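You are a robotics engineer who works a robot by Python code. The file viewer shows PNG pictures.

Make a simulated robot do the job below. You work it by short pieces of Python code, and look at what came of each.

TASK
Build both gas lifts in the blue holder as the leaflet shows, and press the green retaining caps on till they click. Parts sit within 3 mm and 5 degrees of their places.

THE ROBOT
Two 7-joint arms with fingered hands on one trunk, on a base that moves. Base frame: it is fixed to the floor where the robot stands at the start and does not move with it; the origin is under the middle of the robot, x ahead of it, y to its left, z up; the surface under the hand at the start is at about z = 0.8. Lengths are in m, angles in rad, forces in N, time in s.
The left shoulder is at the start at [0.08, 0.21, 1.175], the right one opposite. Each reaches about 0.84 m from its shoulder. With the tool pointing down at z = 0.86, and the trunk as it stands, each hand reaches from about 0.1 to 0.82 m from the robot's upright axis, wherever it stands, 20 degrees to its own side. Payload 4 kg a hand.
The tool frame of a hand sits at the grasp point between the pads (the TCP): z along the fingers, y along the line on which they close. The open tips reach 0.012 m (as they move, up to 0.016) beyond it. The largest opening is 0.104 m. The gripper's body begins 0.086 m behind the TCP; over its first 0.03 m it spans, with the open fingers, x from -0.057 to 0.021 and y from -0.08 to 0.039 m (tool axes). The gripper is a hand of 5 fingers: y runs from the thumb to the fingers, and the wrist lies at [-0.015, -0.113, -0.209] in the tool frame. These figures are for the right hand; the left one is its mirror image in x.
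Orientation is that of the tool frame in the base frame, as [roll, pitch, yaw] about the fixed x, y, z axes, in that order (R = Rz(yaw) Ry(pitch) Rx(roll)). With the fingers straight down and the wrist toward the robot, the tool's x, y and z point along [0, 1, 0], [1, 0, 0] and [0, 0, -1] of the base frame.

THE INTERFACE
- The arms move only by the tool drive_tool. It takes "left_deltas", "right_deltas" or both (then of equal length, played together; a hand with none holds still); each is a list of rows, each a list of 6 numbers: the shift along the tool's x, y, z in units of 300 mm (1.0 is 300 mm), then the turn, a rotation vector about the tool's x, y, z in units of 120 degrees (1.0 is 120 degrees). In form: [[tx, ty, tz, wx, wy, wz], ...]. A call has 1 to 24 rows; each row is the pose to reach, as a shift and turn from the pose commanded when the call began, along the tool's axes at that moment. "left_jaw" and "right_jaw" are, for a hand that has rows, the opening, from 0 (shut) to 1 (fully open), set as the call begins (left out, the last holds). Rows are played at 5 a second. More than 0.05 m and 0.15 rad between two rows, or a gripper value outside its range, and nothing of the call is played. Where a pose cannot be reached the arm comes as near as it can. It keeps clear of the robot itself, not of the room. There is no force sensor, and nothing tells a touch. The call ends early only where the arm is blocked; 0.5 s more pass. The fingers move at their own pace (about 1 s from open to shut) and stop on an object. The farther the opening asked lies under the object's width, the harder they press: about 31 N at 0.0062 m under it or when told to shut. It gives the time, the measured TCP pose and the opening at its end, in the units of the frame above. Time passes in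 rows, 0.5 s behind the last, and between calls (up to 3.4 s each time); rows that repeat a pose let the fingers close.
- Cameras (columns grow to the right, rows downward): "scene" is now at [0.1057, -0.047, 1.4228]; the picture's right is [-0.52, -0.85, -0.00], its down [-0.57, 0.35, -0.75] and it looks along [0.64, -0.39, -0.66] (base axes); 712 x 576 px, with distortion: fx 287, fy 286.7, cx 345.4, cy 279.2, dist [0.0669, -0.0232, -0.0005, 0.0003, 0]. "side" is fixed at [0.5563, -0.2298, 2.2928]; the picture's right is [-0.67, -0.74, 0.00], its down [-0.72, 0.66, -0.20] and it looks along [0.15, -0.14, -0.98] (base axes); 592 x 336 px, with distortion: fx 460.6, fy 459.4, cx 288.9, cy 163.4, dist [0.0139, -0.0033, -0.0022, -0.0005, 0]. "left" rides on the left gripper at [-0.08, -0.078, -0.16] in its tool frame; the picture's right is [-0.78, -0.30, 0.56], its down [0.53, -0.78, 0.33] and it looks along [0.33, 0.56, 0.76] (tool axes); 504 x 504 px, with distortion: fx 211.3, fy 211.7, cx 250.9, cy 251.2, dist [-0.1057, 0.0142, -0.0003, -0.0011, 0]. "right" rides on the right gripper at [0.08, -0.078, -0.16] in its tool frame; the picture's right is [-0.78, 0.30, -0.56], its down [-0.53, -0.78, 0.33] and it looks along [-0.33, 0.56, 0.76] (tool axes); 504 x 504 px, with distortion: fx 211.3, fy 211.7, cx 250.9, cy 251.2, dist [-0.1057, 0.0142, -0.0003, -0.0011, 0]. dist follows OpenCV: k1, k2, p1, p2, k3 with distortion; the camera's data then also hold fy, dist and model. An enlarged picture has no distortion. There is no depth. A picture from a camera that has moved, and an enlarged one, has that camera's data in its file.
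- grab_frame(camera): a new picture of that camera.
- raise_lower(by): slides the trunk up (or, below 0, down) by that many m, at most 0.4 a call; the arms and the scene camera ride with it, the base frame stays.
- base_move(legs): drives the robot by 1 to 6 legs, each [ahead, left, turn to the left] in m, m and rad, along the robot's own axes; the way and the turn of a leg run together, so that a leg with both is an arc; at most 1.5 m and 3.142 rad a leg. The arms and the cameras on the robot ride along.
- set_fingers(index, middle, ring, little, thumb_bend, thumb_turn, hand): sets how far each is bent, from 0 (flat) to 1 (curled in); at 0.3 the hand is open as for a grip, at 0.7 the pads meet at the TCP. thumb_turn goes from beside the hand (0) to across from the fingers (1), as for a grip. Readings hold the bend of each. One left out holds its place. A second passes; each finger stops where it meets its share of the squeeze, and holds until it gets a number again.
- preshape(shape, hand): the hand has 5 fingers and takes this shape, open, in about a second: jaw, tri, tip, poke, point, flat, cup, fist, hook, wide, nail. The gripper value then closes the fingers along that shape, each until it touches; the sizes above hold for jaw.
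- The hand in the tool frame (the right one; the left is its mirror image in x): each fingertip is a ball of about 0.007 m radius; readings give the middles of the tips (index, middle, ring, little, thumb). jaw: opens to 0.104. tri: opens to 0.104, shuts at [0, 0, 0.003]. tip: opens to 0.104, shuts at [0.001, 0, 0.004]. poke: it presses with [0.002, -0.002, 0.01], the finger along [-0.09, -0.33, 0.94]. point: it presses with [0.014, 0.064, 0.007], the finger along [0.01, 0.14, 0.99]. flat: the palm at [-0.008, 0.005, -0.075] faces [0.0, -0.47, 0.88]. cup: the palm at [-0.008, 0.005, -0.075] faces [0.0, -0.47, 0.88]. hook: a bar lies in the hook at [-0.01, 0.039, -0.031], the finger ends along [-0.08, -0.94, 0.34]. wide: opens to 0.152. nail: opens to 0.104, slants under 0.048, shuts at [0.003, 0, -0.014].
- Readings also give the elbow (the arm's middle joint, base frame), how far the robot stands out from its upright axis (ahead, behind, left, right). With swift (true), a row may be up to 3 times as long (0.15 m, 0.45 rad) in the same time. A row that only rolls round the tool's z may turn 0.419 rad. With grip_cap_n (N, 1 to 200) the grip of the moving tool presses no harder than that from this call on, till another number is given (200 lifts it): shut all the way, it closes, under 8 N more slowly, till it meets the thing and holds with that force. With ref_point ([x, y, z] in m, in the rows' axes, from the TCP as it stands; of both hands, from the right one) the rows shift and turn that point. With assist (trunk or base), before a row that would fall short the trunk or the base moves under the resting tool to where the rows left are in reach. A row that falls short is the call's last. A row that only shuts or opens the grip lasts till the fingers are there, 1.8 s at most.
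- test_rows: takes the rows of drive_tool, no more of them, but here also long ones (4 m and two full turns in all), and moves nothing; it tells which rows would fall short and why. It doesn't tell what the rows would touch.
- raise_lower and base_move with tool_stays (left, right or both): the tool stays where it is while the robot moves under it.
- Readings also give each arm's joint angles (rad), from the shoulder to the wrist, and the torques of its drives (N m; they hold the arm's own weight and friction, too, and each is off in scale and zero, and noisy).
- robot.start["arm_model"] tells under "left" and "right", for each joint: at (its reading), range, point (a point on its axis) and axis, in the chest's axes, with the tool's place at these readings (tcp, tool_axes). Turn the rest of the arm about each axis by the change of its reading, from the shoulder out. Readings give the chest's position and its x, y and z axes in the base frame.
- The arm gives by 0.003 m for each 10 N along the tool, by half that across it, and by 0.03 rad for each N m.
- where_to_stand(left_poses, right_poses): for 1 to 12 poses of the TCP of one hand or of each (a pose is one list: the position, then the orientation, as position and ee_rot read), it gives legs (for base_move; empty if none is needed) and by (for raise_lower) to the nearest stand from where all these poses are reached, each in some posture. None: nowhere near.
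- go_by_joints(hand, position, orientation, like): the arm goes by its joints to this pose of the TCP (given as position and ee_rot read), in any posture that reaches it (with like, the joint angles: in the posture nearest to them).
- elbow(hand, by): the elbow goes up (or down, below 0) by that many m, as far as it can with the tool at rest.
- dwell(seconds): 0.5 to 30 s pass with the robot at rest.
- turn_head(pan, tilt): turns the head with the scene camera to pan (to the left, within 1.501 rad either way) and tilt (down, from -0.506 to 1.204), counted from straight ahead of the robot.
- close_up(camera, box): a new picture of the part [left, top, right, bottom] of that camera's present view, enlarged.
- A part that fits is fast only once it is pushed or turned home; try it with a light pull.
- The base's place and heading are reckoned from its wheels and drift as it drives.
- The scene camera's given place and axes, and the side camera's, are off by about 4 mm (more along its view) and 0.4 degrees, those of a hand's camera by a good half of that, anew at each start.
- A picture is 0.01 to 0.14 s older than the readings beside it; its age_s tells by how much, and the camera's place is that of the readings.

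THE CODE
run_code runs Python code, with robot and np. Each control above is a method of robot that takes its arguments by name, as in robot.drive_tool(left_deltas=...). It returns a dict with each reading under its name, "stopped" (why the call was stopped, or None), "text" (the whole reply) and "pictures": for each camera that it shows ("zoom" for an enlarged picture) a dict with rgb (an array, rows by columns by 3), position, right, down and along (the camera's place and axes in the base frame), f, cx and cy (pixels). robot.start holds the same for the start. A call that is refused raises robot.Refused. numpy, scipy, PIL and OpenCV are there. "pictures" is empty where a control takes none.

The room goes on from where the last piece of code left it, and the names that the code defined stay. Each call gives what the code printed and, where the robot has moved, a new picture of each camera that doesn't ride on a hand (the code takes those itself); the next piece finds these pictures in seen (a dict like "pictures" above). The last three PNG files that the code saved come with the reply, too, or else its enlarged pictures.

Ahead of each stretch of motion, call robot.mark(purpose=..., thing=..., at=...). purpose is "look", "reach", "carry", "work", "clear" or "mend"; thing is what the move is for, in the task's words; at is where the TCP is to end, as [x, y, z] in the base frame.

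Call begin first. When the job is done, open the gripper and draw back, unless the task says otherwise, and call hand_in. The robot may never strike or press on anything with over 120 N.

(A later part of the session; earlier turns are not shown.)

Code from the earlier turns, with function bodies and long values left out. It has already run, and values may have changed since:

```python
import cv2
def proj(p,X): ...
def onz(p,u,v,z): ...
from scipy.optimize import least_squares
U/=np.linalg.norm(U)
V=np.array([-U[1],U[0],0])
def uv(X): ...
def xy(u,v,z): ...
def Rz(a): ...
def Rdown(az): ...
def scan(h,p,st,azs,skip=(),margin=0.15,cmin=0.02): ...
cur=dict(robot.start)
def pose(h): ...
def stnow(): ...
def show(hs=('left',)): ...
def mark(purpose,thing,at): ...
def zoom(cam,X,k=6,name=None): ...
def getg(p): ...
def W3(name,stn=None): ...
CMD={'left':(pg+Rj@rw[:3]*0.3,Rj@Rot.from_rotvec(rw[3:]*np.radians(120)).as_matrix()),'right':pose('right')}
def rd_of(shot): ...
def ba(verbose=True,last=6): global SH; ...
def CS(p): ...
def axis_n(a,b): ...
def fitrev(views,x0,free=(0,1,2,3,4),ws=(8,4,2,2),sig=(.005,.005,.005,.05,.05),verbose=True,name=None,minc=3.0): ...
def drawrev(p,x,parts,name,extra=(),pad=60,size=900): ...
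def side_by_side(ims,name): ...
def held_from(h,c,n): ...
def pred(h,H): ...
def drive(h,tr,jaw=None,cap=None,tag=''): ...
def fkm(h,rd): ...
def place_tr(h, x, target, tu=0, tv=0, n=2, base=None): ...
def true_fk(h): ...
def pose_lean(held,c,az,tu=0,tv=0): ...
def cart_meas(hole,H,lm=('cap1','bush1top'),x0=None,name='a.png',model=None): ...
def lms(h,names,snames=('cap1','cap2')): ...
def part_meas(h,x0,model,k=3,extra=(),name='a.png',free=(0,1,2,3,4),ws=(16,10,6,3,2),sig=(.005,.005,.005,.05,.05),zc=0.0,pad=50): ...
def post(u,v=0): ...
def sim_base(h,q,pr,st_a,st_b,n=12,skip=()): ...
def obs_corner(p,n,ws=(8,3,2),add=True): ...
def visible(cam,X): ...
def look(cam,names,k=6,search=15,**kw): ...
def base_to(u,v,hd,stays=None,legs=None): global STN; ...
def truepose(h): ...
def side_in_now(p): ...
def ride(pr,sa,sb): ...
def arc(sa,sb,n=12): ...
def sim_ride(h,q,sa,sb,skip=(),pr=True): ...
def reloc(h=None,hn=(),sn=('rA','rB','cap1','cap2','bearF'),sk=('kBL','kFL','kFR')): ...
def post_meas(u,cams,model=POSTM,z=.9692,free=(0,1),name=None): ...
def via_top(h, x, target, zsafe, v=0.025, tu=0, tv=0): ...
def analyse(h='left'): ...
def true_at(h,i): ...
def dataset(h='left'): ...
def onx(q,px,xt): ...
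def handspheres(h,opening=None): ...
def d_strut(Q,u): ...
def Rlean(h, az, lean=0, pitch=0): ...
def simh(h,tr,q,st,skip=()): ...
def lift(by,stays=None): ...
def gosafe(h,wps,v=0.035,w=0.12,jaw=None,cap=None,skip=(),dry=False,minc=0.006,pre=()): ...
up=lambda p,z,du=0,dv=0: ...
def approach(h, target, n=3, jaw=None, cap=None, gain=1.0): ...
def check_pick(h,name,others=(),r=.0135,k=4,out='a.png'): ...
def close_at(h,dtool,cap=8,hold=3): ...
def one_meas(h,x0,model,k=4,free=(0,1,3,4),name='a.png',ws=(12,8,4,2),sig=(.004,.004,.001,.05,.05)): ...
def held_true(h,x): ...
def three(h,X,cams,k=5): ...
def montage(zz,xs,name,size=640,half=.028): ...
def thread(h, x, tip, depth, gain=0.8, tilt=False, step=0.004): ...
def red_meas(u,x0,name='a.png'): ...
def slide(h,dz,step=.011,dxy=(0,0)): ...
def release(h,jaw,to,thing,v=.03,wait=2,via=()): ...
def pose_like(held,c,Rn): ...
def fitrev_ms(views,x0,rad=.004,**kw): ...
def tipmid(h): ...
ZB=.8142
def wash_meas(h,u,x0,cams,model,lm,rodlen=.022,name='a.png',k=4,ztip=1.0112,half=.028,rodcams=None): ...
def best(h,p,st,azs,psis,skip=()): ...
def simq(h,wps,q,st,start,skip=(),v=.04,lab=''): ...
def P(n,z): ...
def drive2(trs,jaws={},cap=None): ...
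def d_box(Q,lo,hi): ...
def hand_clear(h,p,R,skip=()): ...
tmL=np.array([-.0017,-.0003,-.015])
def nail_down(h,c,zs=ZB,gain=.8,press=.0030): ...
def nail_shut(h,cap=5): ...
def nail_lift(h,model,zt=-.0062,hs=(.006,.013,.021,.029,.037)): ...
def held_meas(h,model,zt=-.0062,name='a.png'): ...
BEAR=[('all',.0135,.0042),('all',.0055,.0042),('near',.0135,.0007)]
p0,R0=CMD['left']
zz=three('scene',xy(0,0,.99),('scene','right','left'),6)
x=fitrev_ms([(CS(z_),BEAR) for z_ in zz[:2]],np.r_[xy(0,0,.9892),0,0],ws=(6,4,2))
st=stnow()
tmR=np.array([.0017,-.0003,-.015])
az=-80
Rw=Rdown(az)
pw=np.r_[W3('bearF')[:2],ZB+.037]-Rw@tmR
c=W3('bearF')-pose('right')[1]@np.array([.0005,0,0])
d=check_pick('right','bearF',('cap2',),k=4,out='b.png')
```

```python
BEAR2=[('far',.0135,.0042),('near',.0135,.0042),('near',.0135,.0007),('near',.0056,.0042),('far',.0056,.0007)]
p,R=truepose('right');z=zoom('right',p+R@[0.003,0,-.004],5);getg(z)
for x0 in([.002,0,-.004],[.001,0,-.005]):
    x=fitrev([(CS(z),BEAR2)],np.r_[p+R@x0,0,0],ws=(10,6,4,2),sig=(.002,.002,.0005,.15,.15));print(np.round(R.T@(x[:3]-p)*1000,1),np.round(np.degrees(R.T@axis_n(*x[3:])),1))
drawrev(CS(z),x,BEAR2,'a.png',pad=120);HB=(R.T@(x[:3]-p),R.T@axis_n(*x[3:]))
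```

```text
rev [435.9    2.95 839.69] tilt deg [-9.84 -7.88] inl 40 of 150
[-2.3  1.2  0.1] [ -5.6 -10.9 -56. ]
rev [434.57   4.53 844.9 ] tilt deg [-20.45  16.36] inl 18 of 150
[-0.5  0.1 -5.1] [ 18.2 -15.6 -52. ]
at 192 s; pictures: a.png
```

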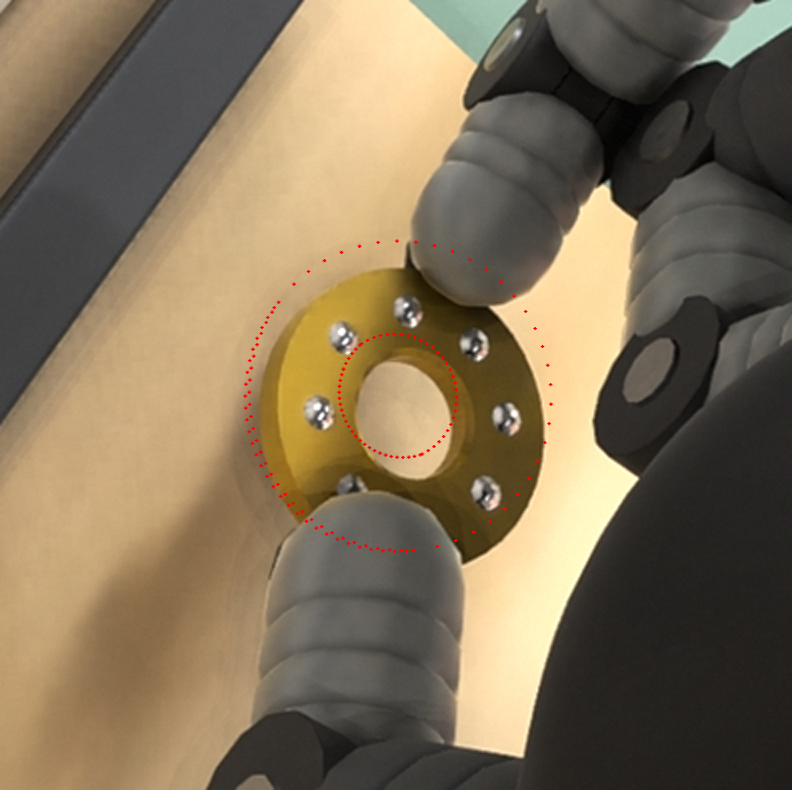

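View /workdir/runs/start0/a.png

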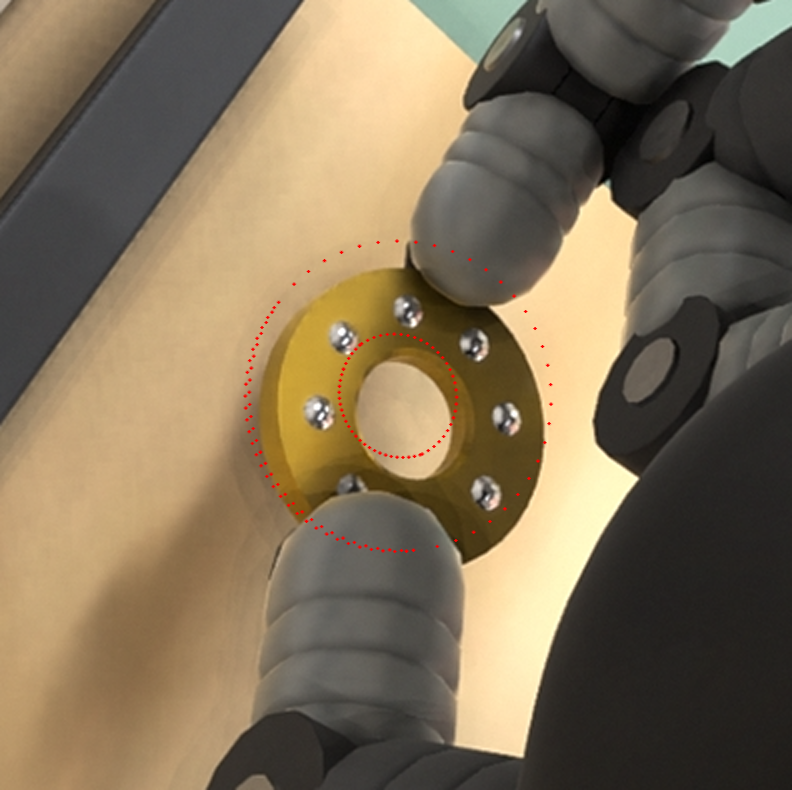

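```python
def balls(z):
    im=np.asarray(z['rgb']).astype(np.uint8);hsv=cv2.cvtColor(im,cv2.COLOR_RGB2HSV);Y=((hsv[...,1]>170)&(hsv[...,0]>17)&(hsv[...,0]<30)).astype(np.uint8)
    n,lab,stt,cen=cv2.connectedComponentsWithStats(Y);k=1+stt[1:,4].argmax();Y=(lab==k).astype(np.uint8)
    n,lab,stt,cen=cv2.connectedComponentsWithStats(1-Y,connectivity=4);A=Y.sum()
    return np.array([cen[i] for i in range(1,n) if A*.004<stt[i,4]<A*.03])
def fit_balls(zs,x0,rb=.0095,hb=.0043,zsig=.001):
    Bs=[balls(z) for z in zs];best=None
    def pts(y):
        n=axis_n(y[3],y[4]);a=np.cross(n,V);a/=np.linalg.norm(a);b=np.cross(n,a);t=y[5]+np.arange(8)*np.pi/4
        return y[:3]+n*hb+y[6]*(np.outer(np.cos(t),a)+np.outer(np.sin(t),b))
    def f(y):
        o=[]
        for z,B in zip(zs,Bs):
            if len(B):
                Pp=proj(CS(z),pts(y));d=B[:,None]-Pp[None];o.append(d[np.arange(len(B)),np.linalg.norm(d,axis=2).argmin(1)].ravel())
        return np.r_[np.concatenate(o),(y[2]-x0[2])/zsig*.5,(y[6]-rb)/.0003*.5]
    for ph in np.arange(0,np.pi/4,.13):
        xx=np.array(x0,float);xx[:3]=onz(CS(zs[0]),*Bs[0].mean(0),x0[2]+hb)-[0,0,hb]
        s=least_squares(f,np.r_[xx,ph,rb],x_scale=[.001]*3+[.02]*3+[.001],loss='soft_l1')
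        if best is None or s.cost<best.cost:best=s
    y=best.x;print('balls',[len(b) for b in Bs],'rms %.2f'%np.sqrt(np.mean(best.fun**2)),np.round(uv(y[:3])*1000,2),np.round(np.degrees(y[3:5]),1),'rb %.2f'%(y[6]*1000));return y[:5]
x=fit_balls([z],np.r_[p+R@[.002,0,-.004],0,0]);print(np.round(R.T@(x[:3]-p)*1000,1),np.round(np.degrees(R.T@axis_n(*x[3:])),1))
drawrev(CS(z),x,BEAR,'a.png',pad=120);HB=(R.T@(x[:3]-p),R.T@axis_n(*x[3:]))
```

```text
code128:18: RuntimeWarning: Mean of empty slice.
  xx=np.array(x0,float);xx[:3]=onz(CS(zs[0]),*Bs[0].mean(0),x0[2]+hb)-[0,0,hb]
numpy/_core/_methods.py:144: RuntimeWarning: invalid value encountered in scalar divide
  ret = ret.dtype.type(ret / rcount)
Traceback (most recent call last):
  File "code128", line 22, in <module>
    x=fit_balls([z],np.r_[p+R@[.002,0,-.004],0,0]);print(np.round(R.T@(x[:3]-p)*1000,1),np.round(np.degrees(R.T@axis_n(*x[3:])),1))
  File "code128", line 18, in fit_balls
    xx=np.array(x0,float);xx[:3]=onz(CS(zs[0]),*Bs[0].mean(0),x0[2]+hb)-[0,0,hb]
                                 ~~~^^^^^^^^^^^^^^^^^^^^^^^^^^^^^^^^^^^
TypeError: Value after * must be an iterable, not numpy.float64
at 192 s; pictures: none, as the robot has not moved
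```

```python
im=np.asarray(z['rgb']).astype(np.uint8);hsv=cv2.cvtColor(im,cv2.COLOR_RGB2HSV);print(im.shape)
side_by_side([im,np.repeat(hsv[...,1:2],3,2),np.repeat(np.clip(hsv[...,0:1].astype(int)*8,0,255).astype(np.uint8),3,2)],'a.png')
```

```text
(504, 504, 3)
at 192 s; pictures: a.png
```

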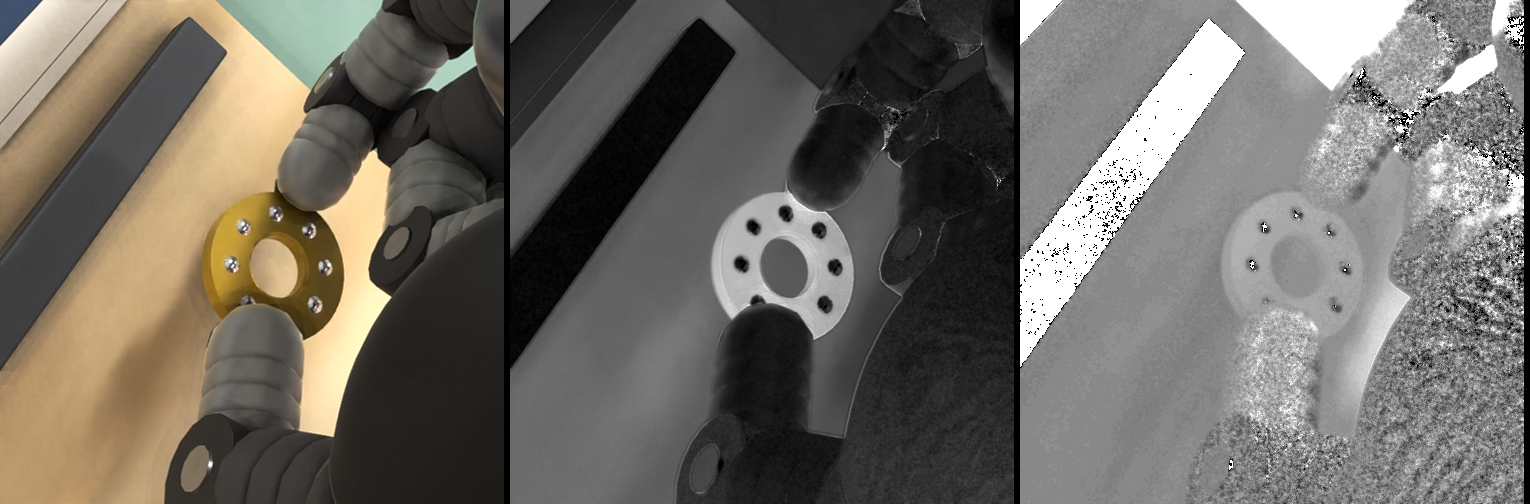

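```python
def balls(z):
    im=np.asarray(z['rgb']).astype(np.uint8);hsv=cv2.cvtColor(im,cv2.COLOR_RGB2HSV);Y=((hsv[...,1]>150)&(hsv[...,0]>14)&(hsv[...,0]<32)).astype(np.uint8)
    n,lab,stt,cen=cv2.connectedComponentsWithStats(Y);k=1+stt[1:,4].argmax();Y=(lab==k).astype(np.uint8)
    n,lab,stt,cen=cv2.connectedComponentsWithStats((1-Y).astype(np.uint8),connectivity=4);A=float(Y.sum())
    return np.array([cen[i] for i in range(1,n) if A*.004<stt[i,4]<A*.04]).reshape(-1,2)
print(hsv[230,260],hsv[290,230],balls(z))
x=fit_balls([z],np.r_[p+R@[.002,0,-.004],0,0]);print(np.round(R.T@(x[:3]-p)*1000,1),np.round(np.degrees(R.T@axis_n(*x[3:])),1))
drawrev(CS(z),x,BEAR,'a.png',pad=120);HB=(R.T@(x[:3]-p),R.T@axis_n(*x[3:]))
```

```text
[ 21 184 129] [ 20 186 158] [[275.4578 213.1956]
 [243.073  226.515 ]
 [308.9786 229.953 ]
 [231.048  263.708 ]
 [324.7577 266.8767]
 [314.8438 304.293 ]]
balls [6] rms 0.10 [432.91   2.86 843.79] [-2.9  4.4] rb 9.48
[-1.8 -1.8 -4. ] [  5.   -2.1 -57. ]
at 192 s; pictures: a.png
```

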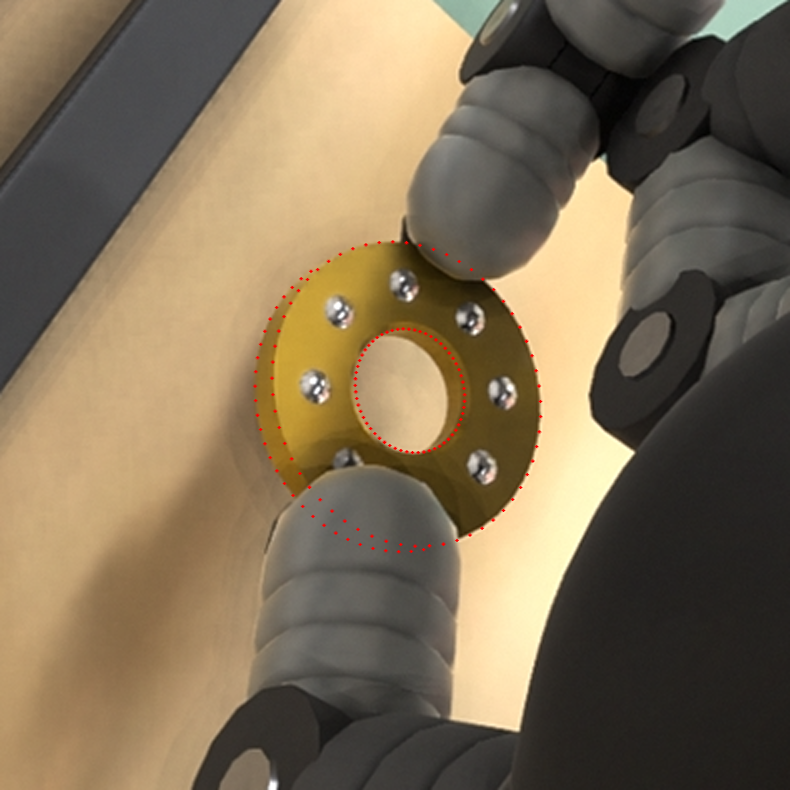

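```python
H=(np.array([-.0005,-.001,-.004]),HB[1])
pe,Re=pose_lean(H,xy(.1095,.0003,1.021),15)
tr=gosafe('right',[(xy(.37,-.025,.94),Rdown(-45)),(up(pe,.008,.07,-.01),Re),(pe,Re)],v=.033,w=.125,skip=('B',),dry=True);print(len(tr))
drive('right',tr);show(('right',))
LMB={'left':['kFL','kFR','kBL','rB'],'right':['kFR','kBR','kFL','cap1'],'scene':['cap1','kFR','kFL']}
def bear_meas(h,u,x0,cams,lm,rodlen=.016,name='a.png'):
    for c_,n_ in lm.items():look(c_,n_,search=8)
    ba(False,last=0);zz=three(h,x0[:3],cams,4)
    x=fit_balls([z_ for z_ in zz if len(balls(z_))>=3],x0,zsig=.004)
    x=fitrev([(CS(z_),BEAR) for z_ in zz],x,ws=(3,2))
    RT=[('sil',.005,-rodlen,-.004,14),('all',.0033,0)]
    xr=fitrev([(CS(z_),RT) for z_ in zz],np.r_[xy(u,0,1.0112),0,0],free=(0,1),ws=(8,5,3,2))
    montage(zz,[(x,BEAR),(xr,RT)],name);return x,xr,zz
x,xr,zz=bear_meas('right',.11,pred('right',H),('right','left','scene'),LMB)
```

```text
rows 18 err 0.0000 lim 0.34 psi 39 q [ 0.15  0.8  -1.05  1.86  0.55 -1.59  0.57] {'leaf': 0.042}
      hand {}
18
  meas-cmd mm [-5.6 -3.2 -0.2] rot mrad [-1.3  1.9  9.6]
t 196.8 base uv [ 0.0238 -0.404   1.2705] hd -21.6
right uv [ 102.9   -2.3 1016.8] az 15.6 tilt [-4.11 -3.37] w 0.0201 psi 39 elbow [ 0.3654 -0.235   1.0532] q [0.147, 0.796, -1.059, 1.88, 0.541, -1.599, 0.581]
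left kFL off mm [-0.03 -0.45] 20 20 
left kFR off mm [ 0.54 -0.36] 20 20 
left kBL off mm [0.03 0.01] 20 20 
left rB off mm [0.2  0.86] d 29.20 inl 0.63 
right kFR off mm [ 1.13 -0.63] 20 20 
right kBR no edges
right kFL off mm [ 0.67 -0.93] 19 20 
right cap1 off mm [ 1.41 -1.08] d 17.84 inl 0.79 
scene cap1 off mm [-0.   -0.23] d 18.29 inl 0.82 
scene kFR off mm [-0.14 -0.25] 20 20 
scene kFL off mm [-0.13 -0.24] 20 20 
BA n 380 rms px 0.19 frame [ 0.6542 -0.1682 -0.4233] sd [0.3523 0.3444 0.9539]
  out ('right', 55) kFR [ 0.0625 -1.9832]
  out ('right', 64) kBR [-2.6244 -0.6942]
balls [6, 6, 5] rms 30.36 [  55.59  -32.99 1020.78] [-0.7 -9.7] rb 53.02
rev [  56.55  -32.6  1019.92] tilt deg [ -0.33 -11.24] inl 31 of 450
rev [ 109.1    0.3 1011.2] tilt deg [0. 0.] inl 64 of 264
at 197 s; pictures: scene, side, a.png
```

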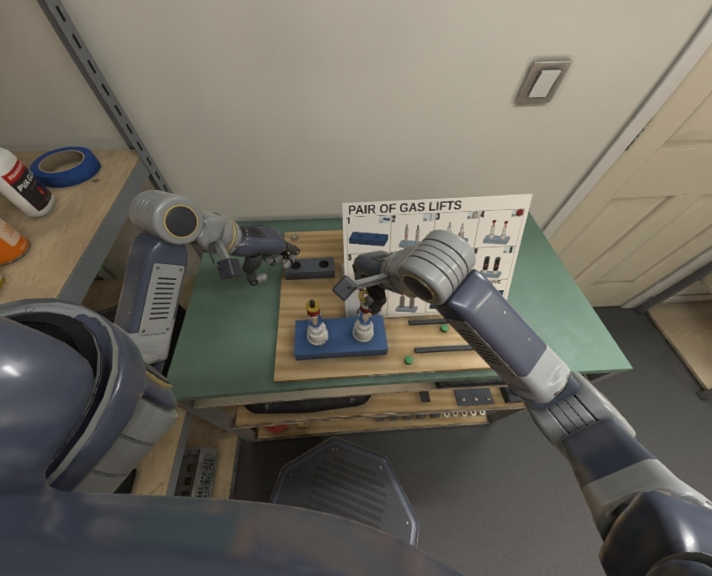

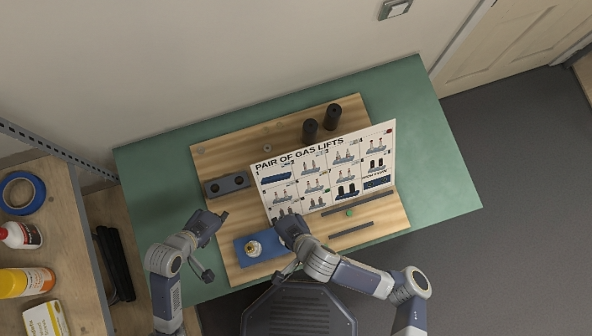

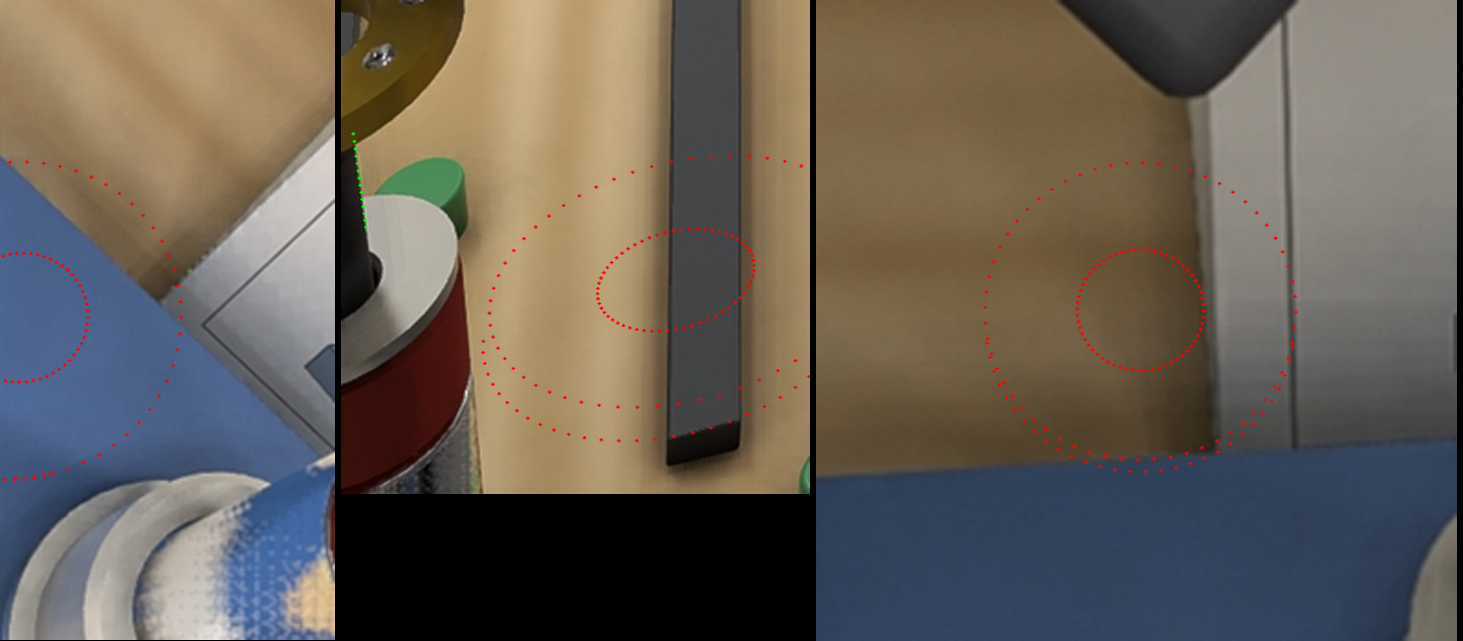

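```python
CMD['right']=(CMD['right'][0]-.004*U,Rz(.009)@CMD['right'][1])
def bear_meas(h,u,x0,cams,lm,rodlen=.016,name='a.png'):
    for c_,n_ in lm.items():look(c_,n_,search=8)
    if lm:ba(False,last=0)
    zz=three(h,x0[:3],cams,4)
    x=fit_balls([z_ for z_ in zz[:2] if len(balls(z_))>=3],x0,zsig=.004)
    x=fitrev([(CS(z_),BEAR) for z_ in zz],x,ws=(3,2))
    RT=[('sil',.005,-rodlen,-.004,14),('all',.0033,0)]
    xr=fitrev([(CS(z_),RT) for z_ in zz],np.r_[xy(u,0,1.0112),0,0],free=(0,1),ws=(8,5,3,2))
    montage(zz,[(x,BEAR),(xr,RT)],name);return x,xr,zz
x,xr,zz=bear_meas('right',.11,pred('right',H),('right','left','scene'),{})
```

```text
balls [6, 6] rms 0.29 [ 103.9    -2.75 1020.55] [-3.6 -2.2] rb 9.50
rev [ 103.78   -2.84 1020.57] tilt deg [-3.9  -2.17] inl 164 of 450
rev [ 109.09    0.3  1011.2 ] tilt deg [0. 0.] inl 66 of 264
at 197 s; pictures: a.png
```

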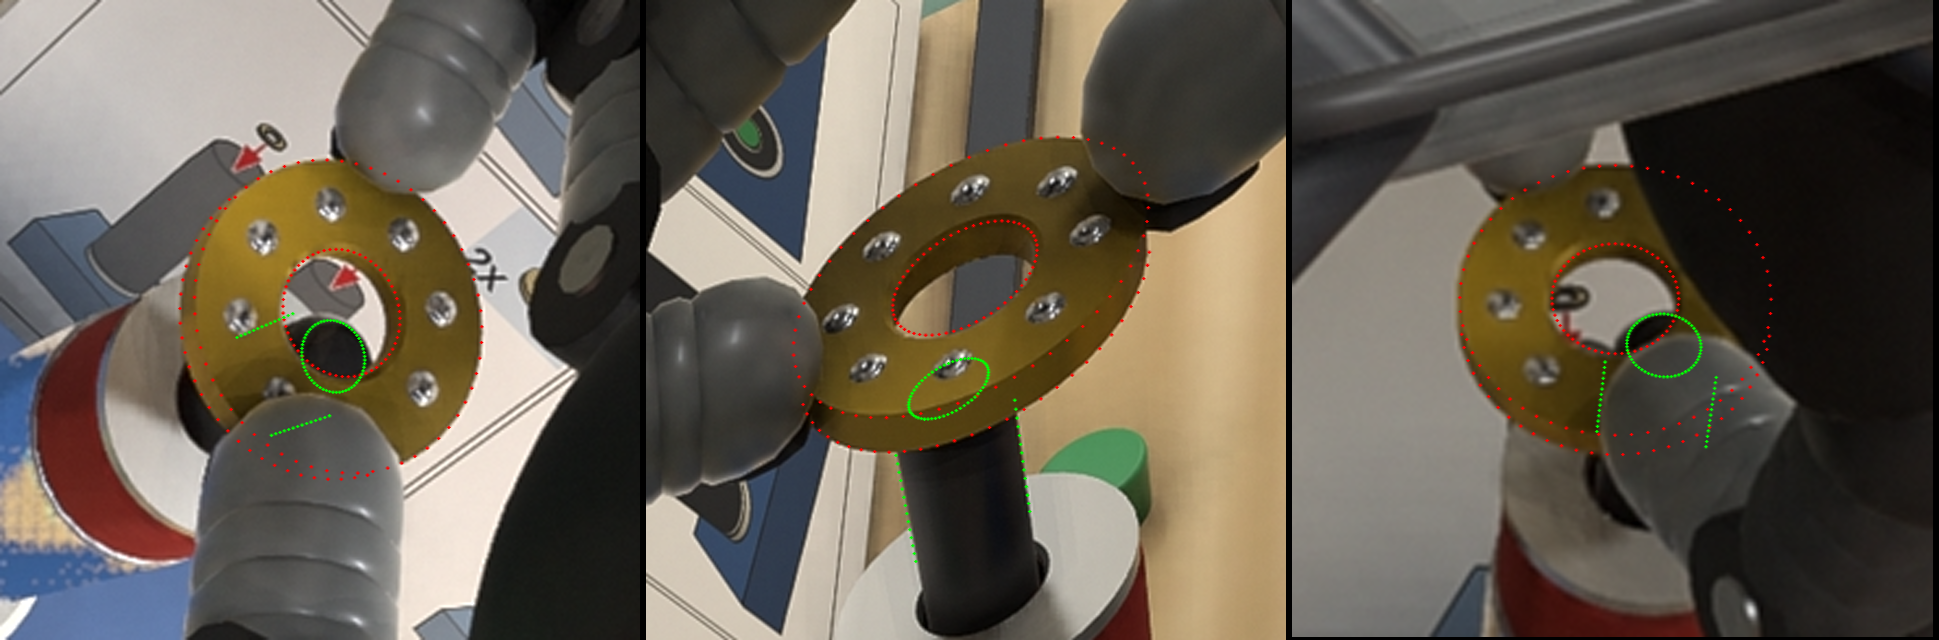

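```python
H=held_from('right',x[:3],axis_n(*x[3:]))
tr=place_tr('right',x,np.r_[x[:2]+(xr[:2]-x[:2])*.85,1.016],0,0,2);drive('right',tr);show(('right',))
LMB['right']=['kFR','kFL','cap1']
x,xr,zz=bear_meas('right',.11,pred('right',H),('right','left','scene'),LMB)
```

```text
meas-cmd mm [-1.9 -3.  -0.2] rot mrad [-0.2 -0.9  1.6]
t 197.7 base uv [ 0.0238 -0.4039  1.2705] hd -21.6
right uv [ 106.8    0.5 1012.1] az 15.9 tilt [-8.08 -5.41] w 0.0201 psi 37 elbow [ 0.3684 -0.242   1.0454] q [0.183, 0.766, -1.023, 1.852, 0.614, -1.559, 0.539]
left kFL off mm [-0.13 -0.35] 20 20 
left kFR off mm [ 0.38 -0.31] 20 20 
left kBL off mm [-0.1   0.03] 19 20 
left rB off mm [0.1  0.77] d 29.15 inl 0.63 
right kFR off mm [0.43 0.26] 19 20 
right kFL off mm [0.54 0.49] 18 20 
right cap1 off mm [ 0.51 -0.19] d 17.83 inl 0.79 
scene cap1 off mm [ 0.01 -0.21] d 18.27 inl 0.84 
scene kFR off mm [-0.15 -0.24] 20 20 
scene kFL off mm [-0.2  -0.22] 20 20 
BA n 390 rms px 0.19 frame [ 0.6542 -0.1682 -0.4234] sd [0.3468 0.3389 0.9463]
  out ('right', 55) kFR [ 0.0698 -2.0029]
  out ('right', 64) kBR [-2.5776 -0.6988]
balls [7, 7] rms 3.22 [ 108.53    0.38 1016.55] [0.6 0.6] rb 9.45
rev [ 108.4     0.29 1016.55] tilt deg [ 0.32 -0.33] inl 185 of 450
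rev [ 109.84    0.42 1011.2 ] tilt deg [0. 0.] inl 72 of 264
at 198 s; pictures: scene, side, a.png
```

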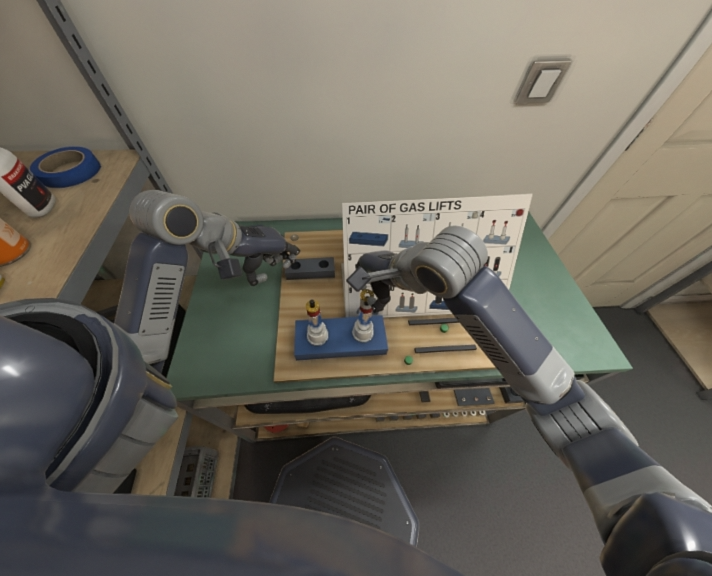

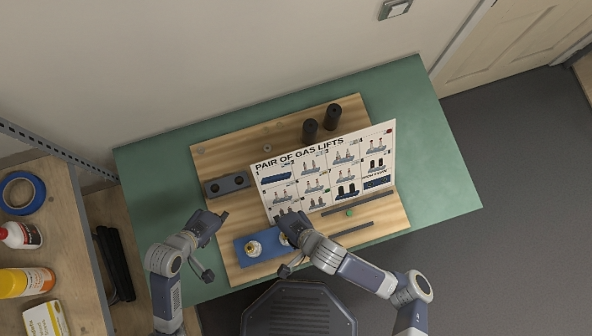

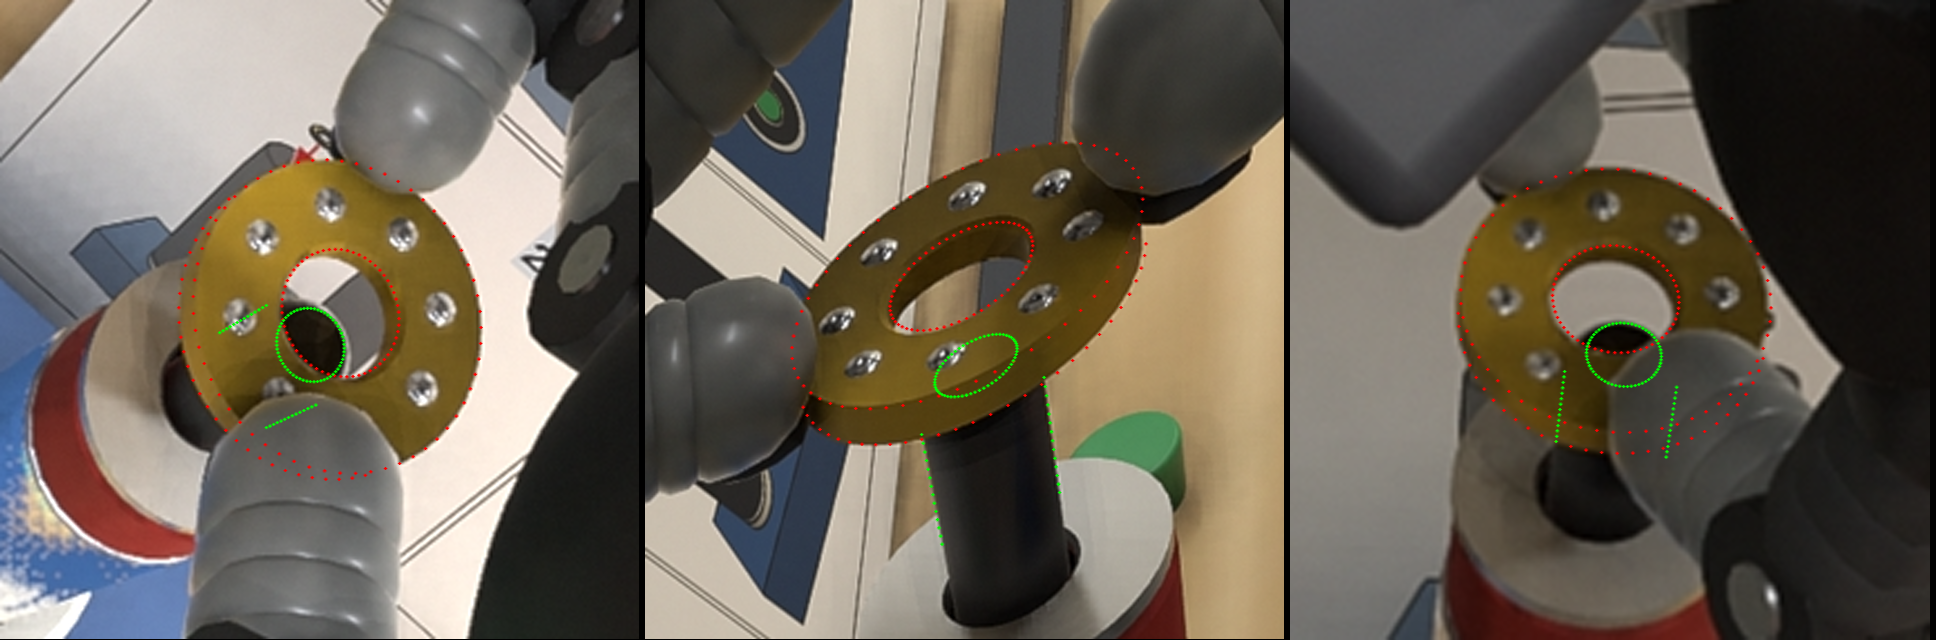

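```python
H=held_from('right',x[:3],axis_n(*x[3:]))
thread('right',x,xr[:3],.0195,gain=.7,step=.0055)
x,xr,zz=bear_meas('right',.11,pred('right',H),('right','left','scene'),LMB,rodlen=.012)
```

```text
meas-cmd mm [-1. -1. -1.] rot mrad [-2.2 -0.6  1.6]
t 199.4 base uv [ 0.0238 -0.4039  1.2705] hd -21.6
right uv [108.7   2.6 986.4] az 15.9 tilt [-7.97 -5.38] w 0.0202 psi 35 elbow [ 0.3661 -0.2646  1.0346] q [0.218, 0.696, -1.065, 1.831, 0.562, -1.494, 0.497]
left kFL off mm [-0.09 -0.29] 20 20 
left kFR off mm [ 0.52 -0.28] 20 20 
left kBL off mm [-0.07  0.12] 20 20 
left rB off mm [0.11 0.92] d 29.24 inl 0.62 
right kFR off mm [ 1.02 -0.16] 20 20 
right kFL off mm [ 1.07 -0.97] 17 20 
right cap1 off mm [ 1.24 -0.27] d 17.78 inl 0.81 
scene cap1 off mm [-0.03 -0.17] d 18.28 inl 0.84 
scene kFR off mm [-0.17 -0.21] 20 20 
scene kFL off mm [-0.21 -0.19] 20 20 
BA n 400 rms px 0.20 frame [ 0.6542 -0.1682 -0.4232] sd [0.3423 0.3343 0.9405]
  out ('right', 55) kFR [ 0.1024 -2.0159]
  out ('right', 64) kBR [-2.5582 -0.6998]
balls [4, 4] rms 0.24 [109.12   1.11 990.5 ] [0.2 0.7] rb 9.52
rev [108.99   1.07 990.59] tilt deg [-0.31  0.03] inl 158 of 450
rev [ 109.54    0.89 1011.2 ] tilt deg [0. 0.] inl 140 of 264
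at 199 s; pictures: scene, side, a.png
```

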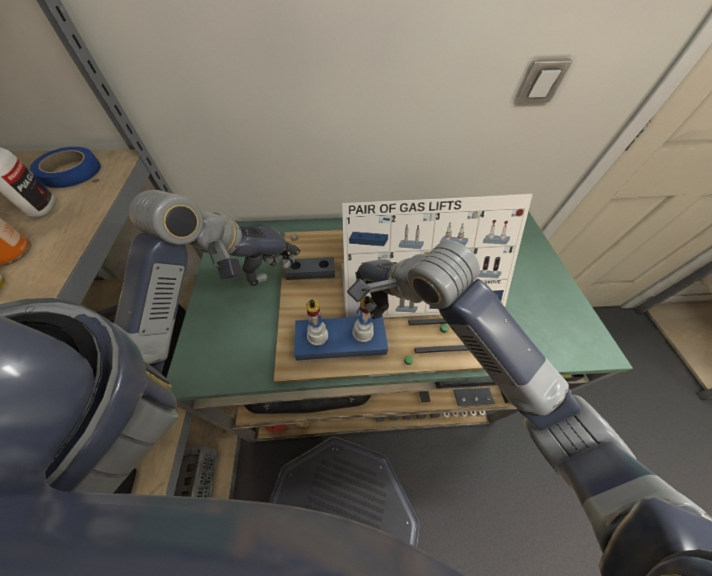

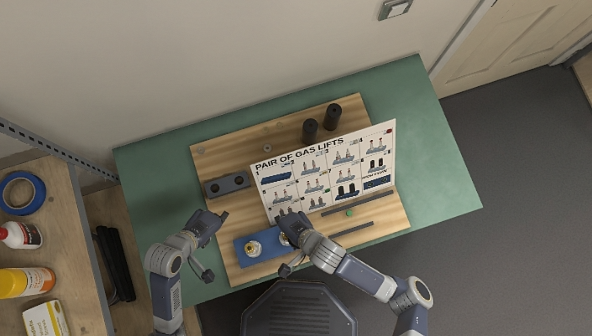

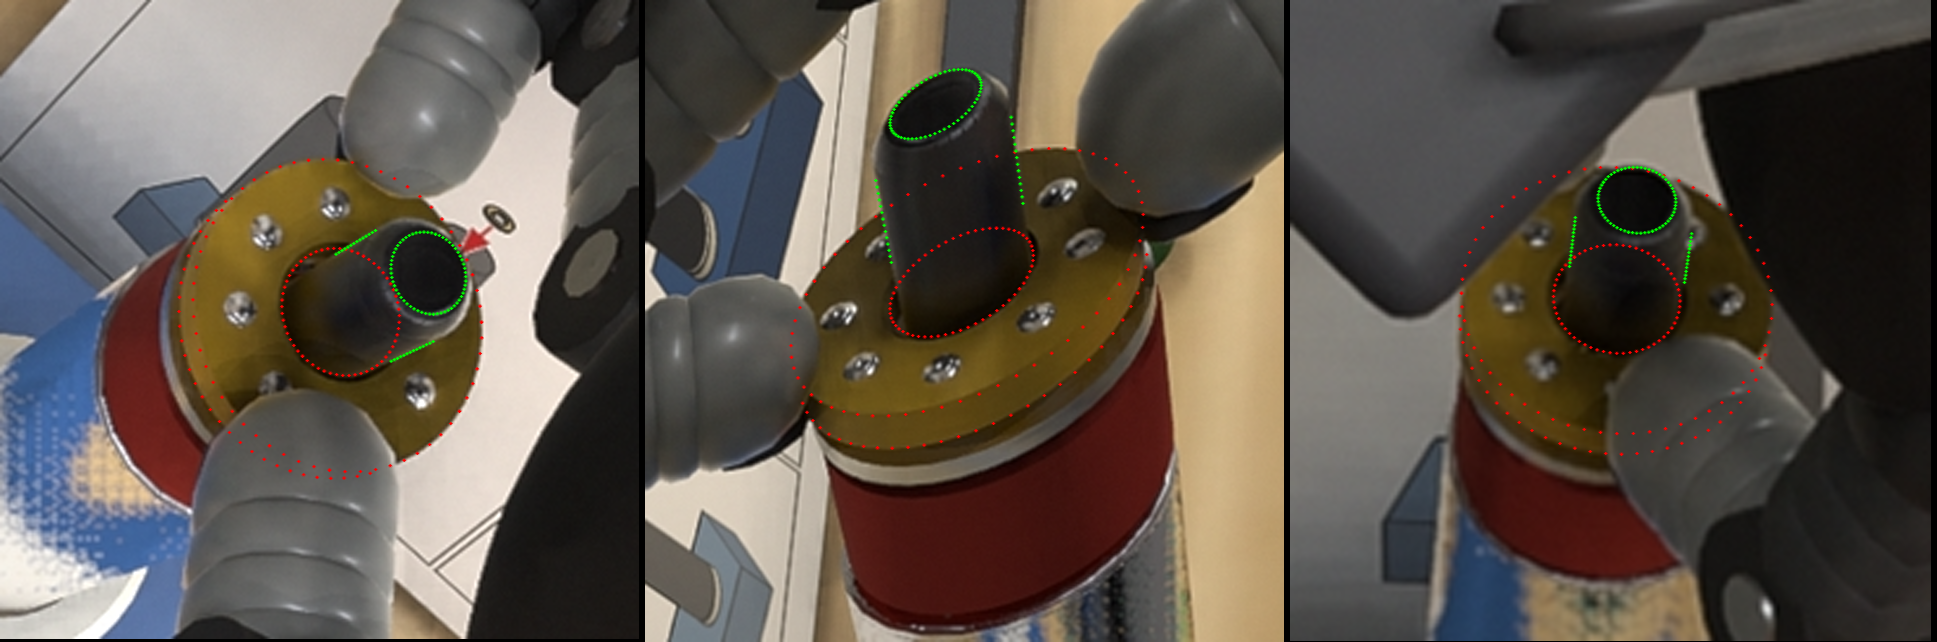

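```python
p0,R0=CMD['right']
release('right',.038/.104,(xy(.28,-.075,.99),Rdown(45)),'second yellow bearing',via=[(up(p0,.036),R0),(up(p0,.042,.035,-.012),R0)],v=.032)
zz=three('scene',xy(.11,0,.99),('right','left','scene'),6)
x=fitrev_ms([(CS(z_),BEAR) for z_ in zz[1:]],np.r_[xy(.11,0,.9892),0,0],ws=(6,4,2));montage(zz,[(x,BEAR)],'b.png')
az=-25;Rw=Rdown(az);pw=np.r_[W3('w1')[:2],ZB+.035]-Rw@tmL
q,e=simq('left',[(xy(-.085,.25,.93),Rdown(-35)),(up(pw,.025,0,-.012),Rw),(pw,Rw)],np.array(cur['left_joint angles']),stnow(),CMD['left']);q,e=simq('left',[(pw-[0,0,.031],Rw)],q,stnow(),e);print(q)
```

```text
rows 12 err 0.0000 lim 0.36 psi 29 q [ 0.9   0.58 -1.06  1.97  1.02 -1.65 -0.56] {'B': 0.008}
  meas-cmd mm [ 1.2 -4.9  0.5] rot mrad [ 1.6 -4.3 -2. ]
t 203.0 base uv [ 0.0237 -0.4039  1.2699] hd -21.6
right uv [281.2 -79.9 990.5] az 44.9 tilt [-0.19  0.19] w 0.0372 psi 29 elbow [ 0.3961 -0.3867  1.0103] q [0.935, 0.562, -1.061, 1.995, 1.025, -1.667, -0.569]
rev [109.45   0.45 989.71] tilt deg [-2.66 -1.39] inl 98 of 300
    rows 11 err 0.000 lim j5 0.38 psi 41 {'shelf': 41, 'wall': 48, 'hwall': 48}
    rows 3 err 0.000 lim j3 0.36 psi 40 {'wall': 48, 'hwall': 48}
[ 0.5194  0.9653 -0.7821  0.3942  0.9366 -0.6611 -0.4603]
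at 203 s; pictures: scene, side, b.png
```

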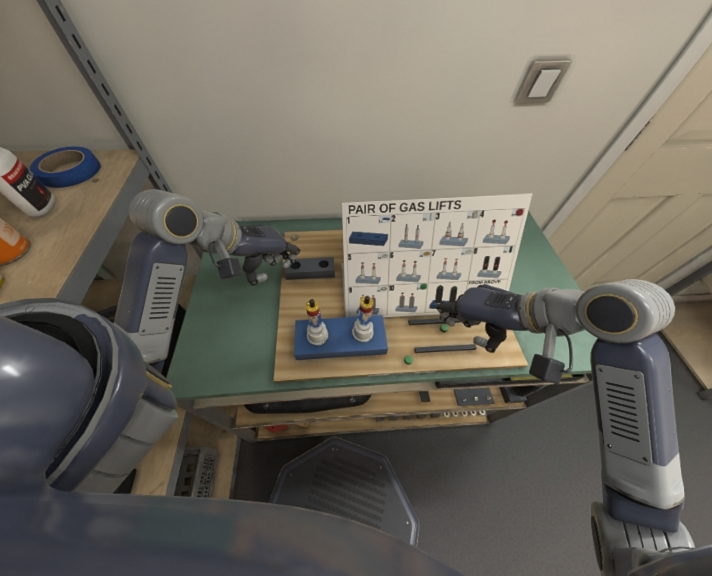

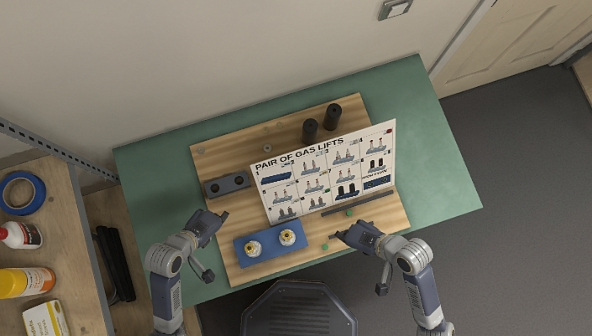

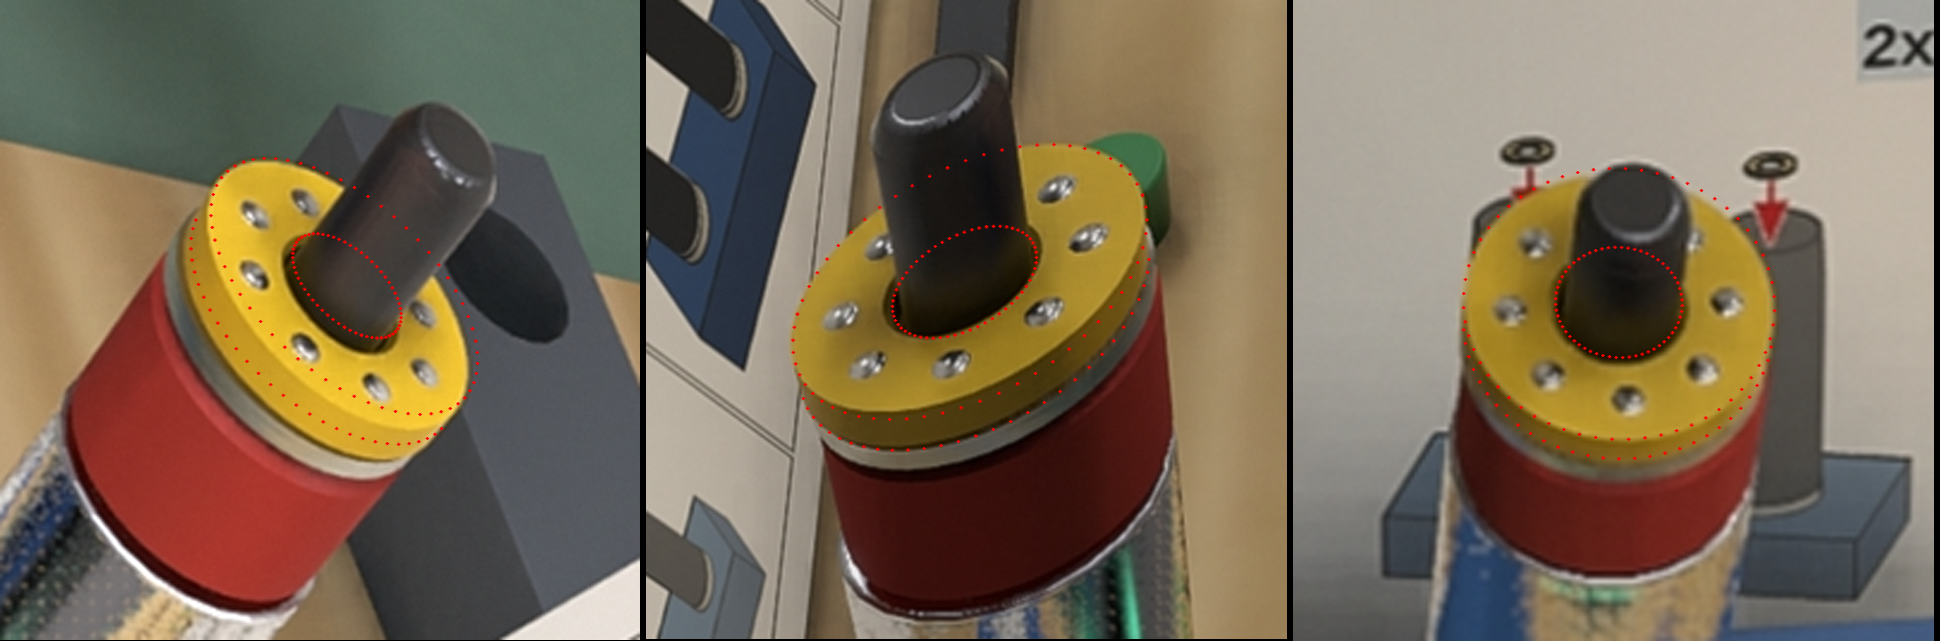

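```python
mark('reach','third grey washer',pw-[0,0,.031])
gosafe('left',[(xy(-.085,.25,.93),Rdown(-35)),(up(pw,.025,0,-.012),Rw),(pw,Rw)],v=.038)
d=check_pick('left','w1',('rA','rB','w3'),k=4)
```

```text
rows 11 err 0.0000 lim 0.38 psi 41 q [ 0.58  0.96 -0.81  0.54  0.87 -0.75 -0.35] {'shelf': 0.041, 'wall': 0.048}
      hand {}
  meas-cmd mm [-0.4  0.2 -2.4] rot mrad [-2.1 14.1 -3.3]
t 205.7 base uv [ 0.0237 -0.4039  1.2705] hd -21.6
left uv [-74.2 364.4 831.8] az -25.2 tilt [ 0.44 -0.69] w 0.0369 psi 39 elbow [-0.2054 -0.0212  1.0856] q [0.578, 0.949, -0.784, 0.553, 0.853, -0.766, -0.363]
left w1 off mm [ 0.82 -0.74] d 11.03 inl 0.81 
left rA off mm [ 0.73 -0.08] d 29.16 inl 0.53 
left rB out of view
left w3 off mm [-0.51 -0.66] d 10.89 inl 0.91 
BA n 403 rms px 0.20 frame [ 0.6542 -0.1683 -0.4234] sd [0.3334 0.3246 0.9245]
('left', 94) true-given (tool axes) [ 3.2 -1.1 -0.7] true cam in read tool [ -78.3  -78.  -159.6] rot [ 0.1  0.2 -0.7]
  out ('right', 55) kFR [ 0.0962 -2.0159]
  out ('right', 64) kBR [-2.5648 -0.7105]
true [-73.6 363.9 831.6] part in tool [-1.1  0.1 16.4] tips [-0.0025, 0.0263, -0.014] [-0.0018, -0.0264, -0.0152]
at 206 s; pictures: scene, side, a.png
```

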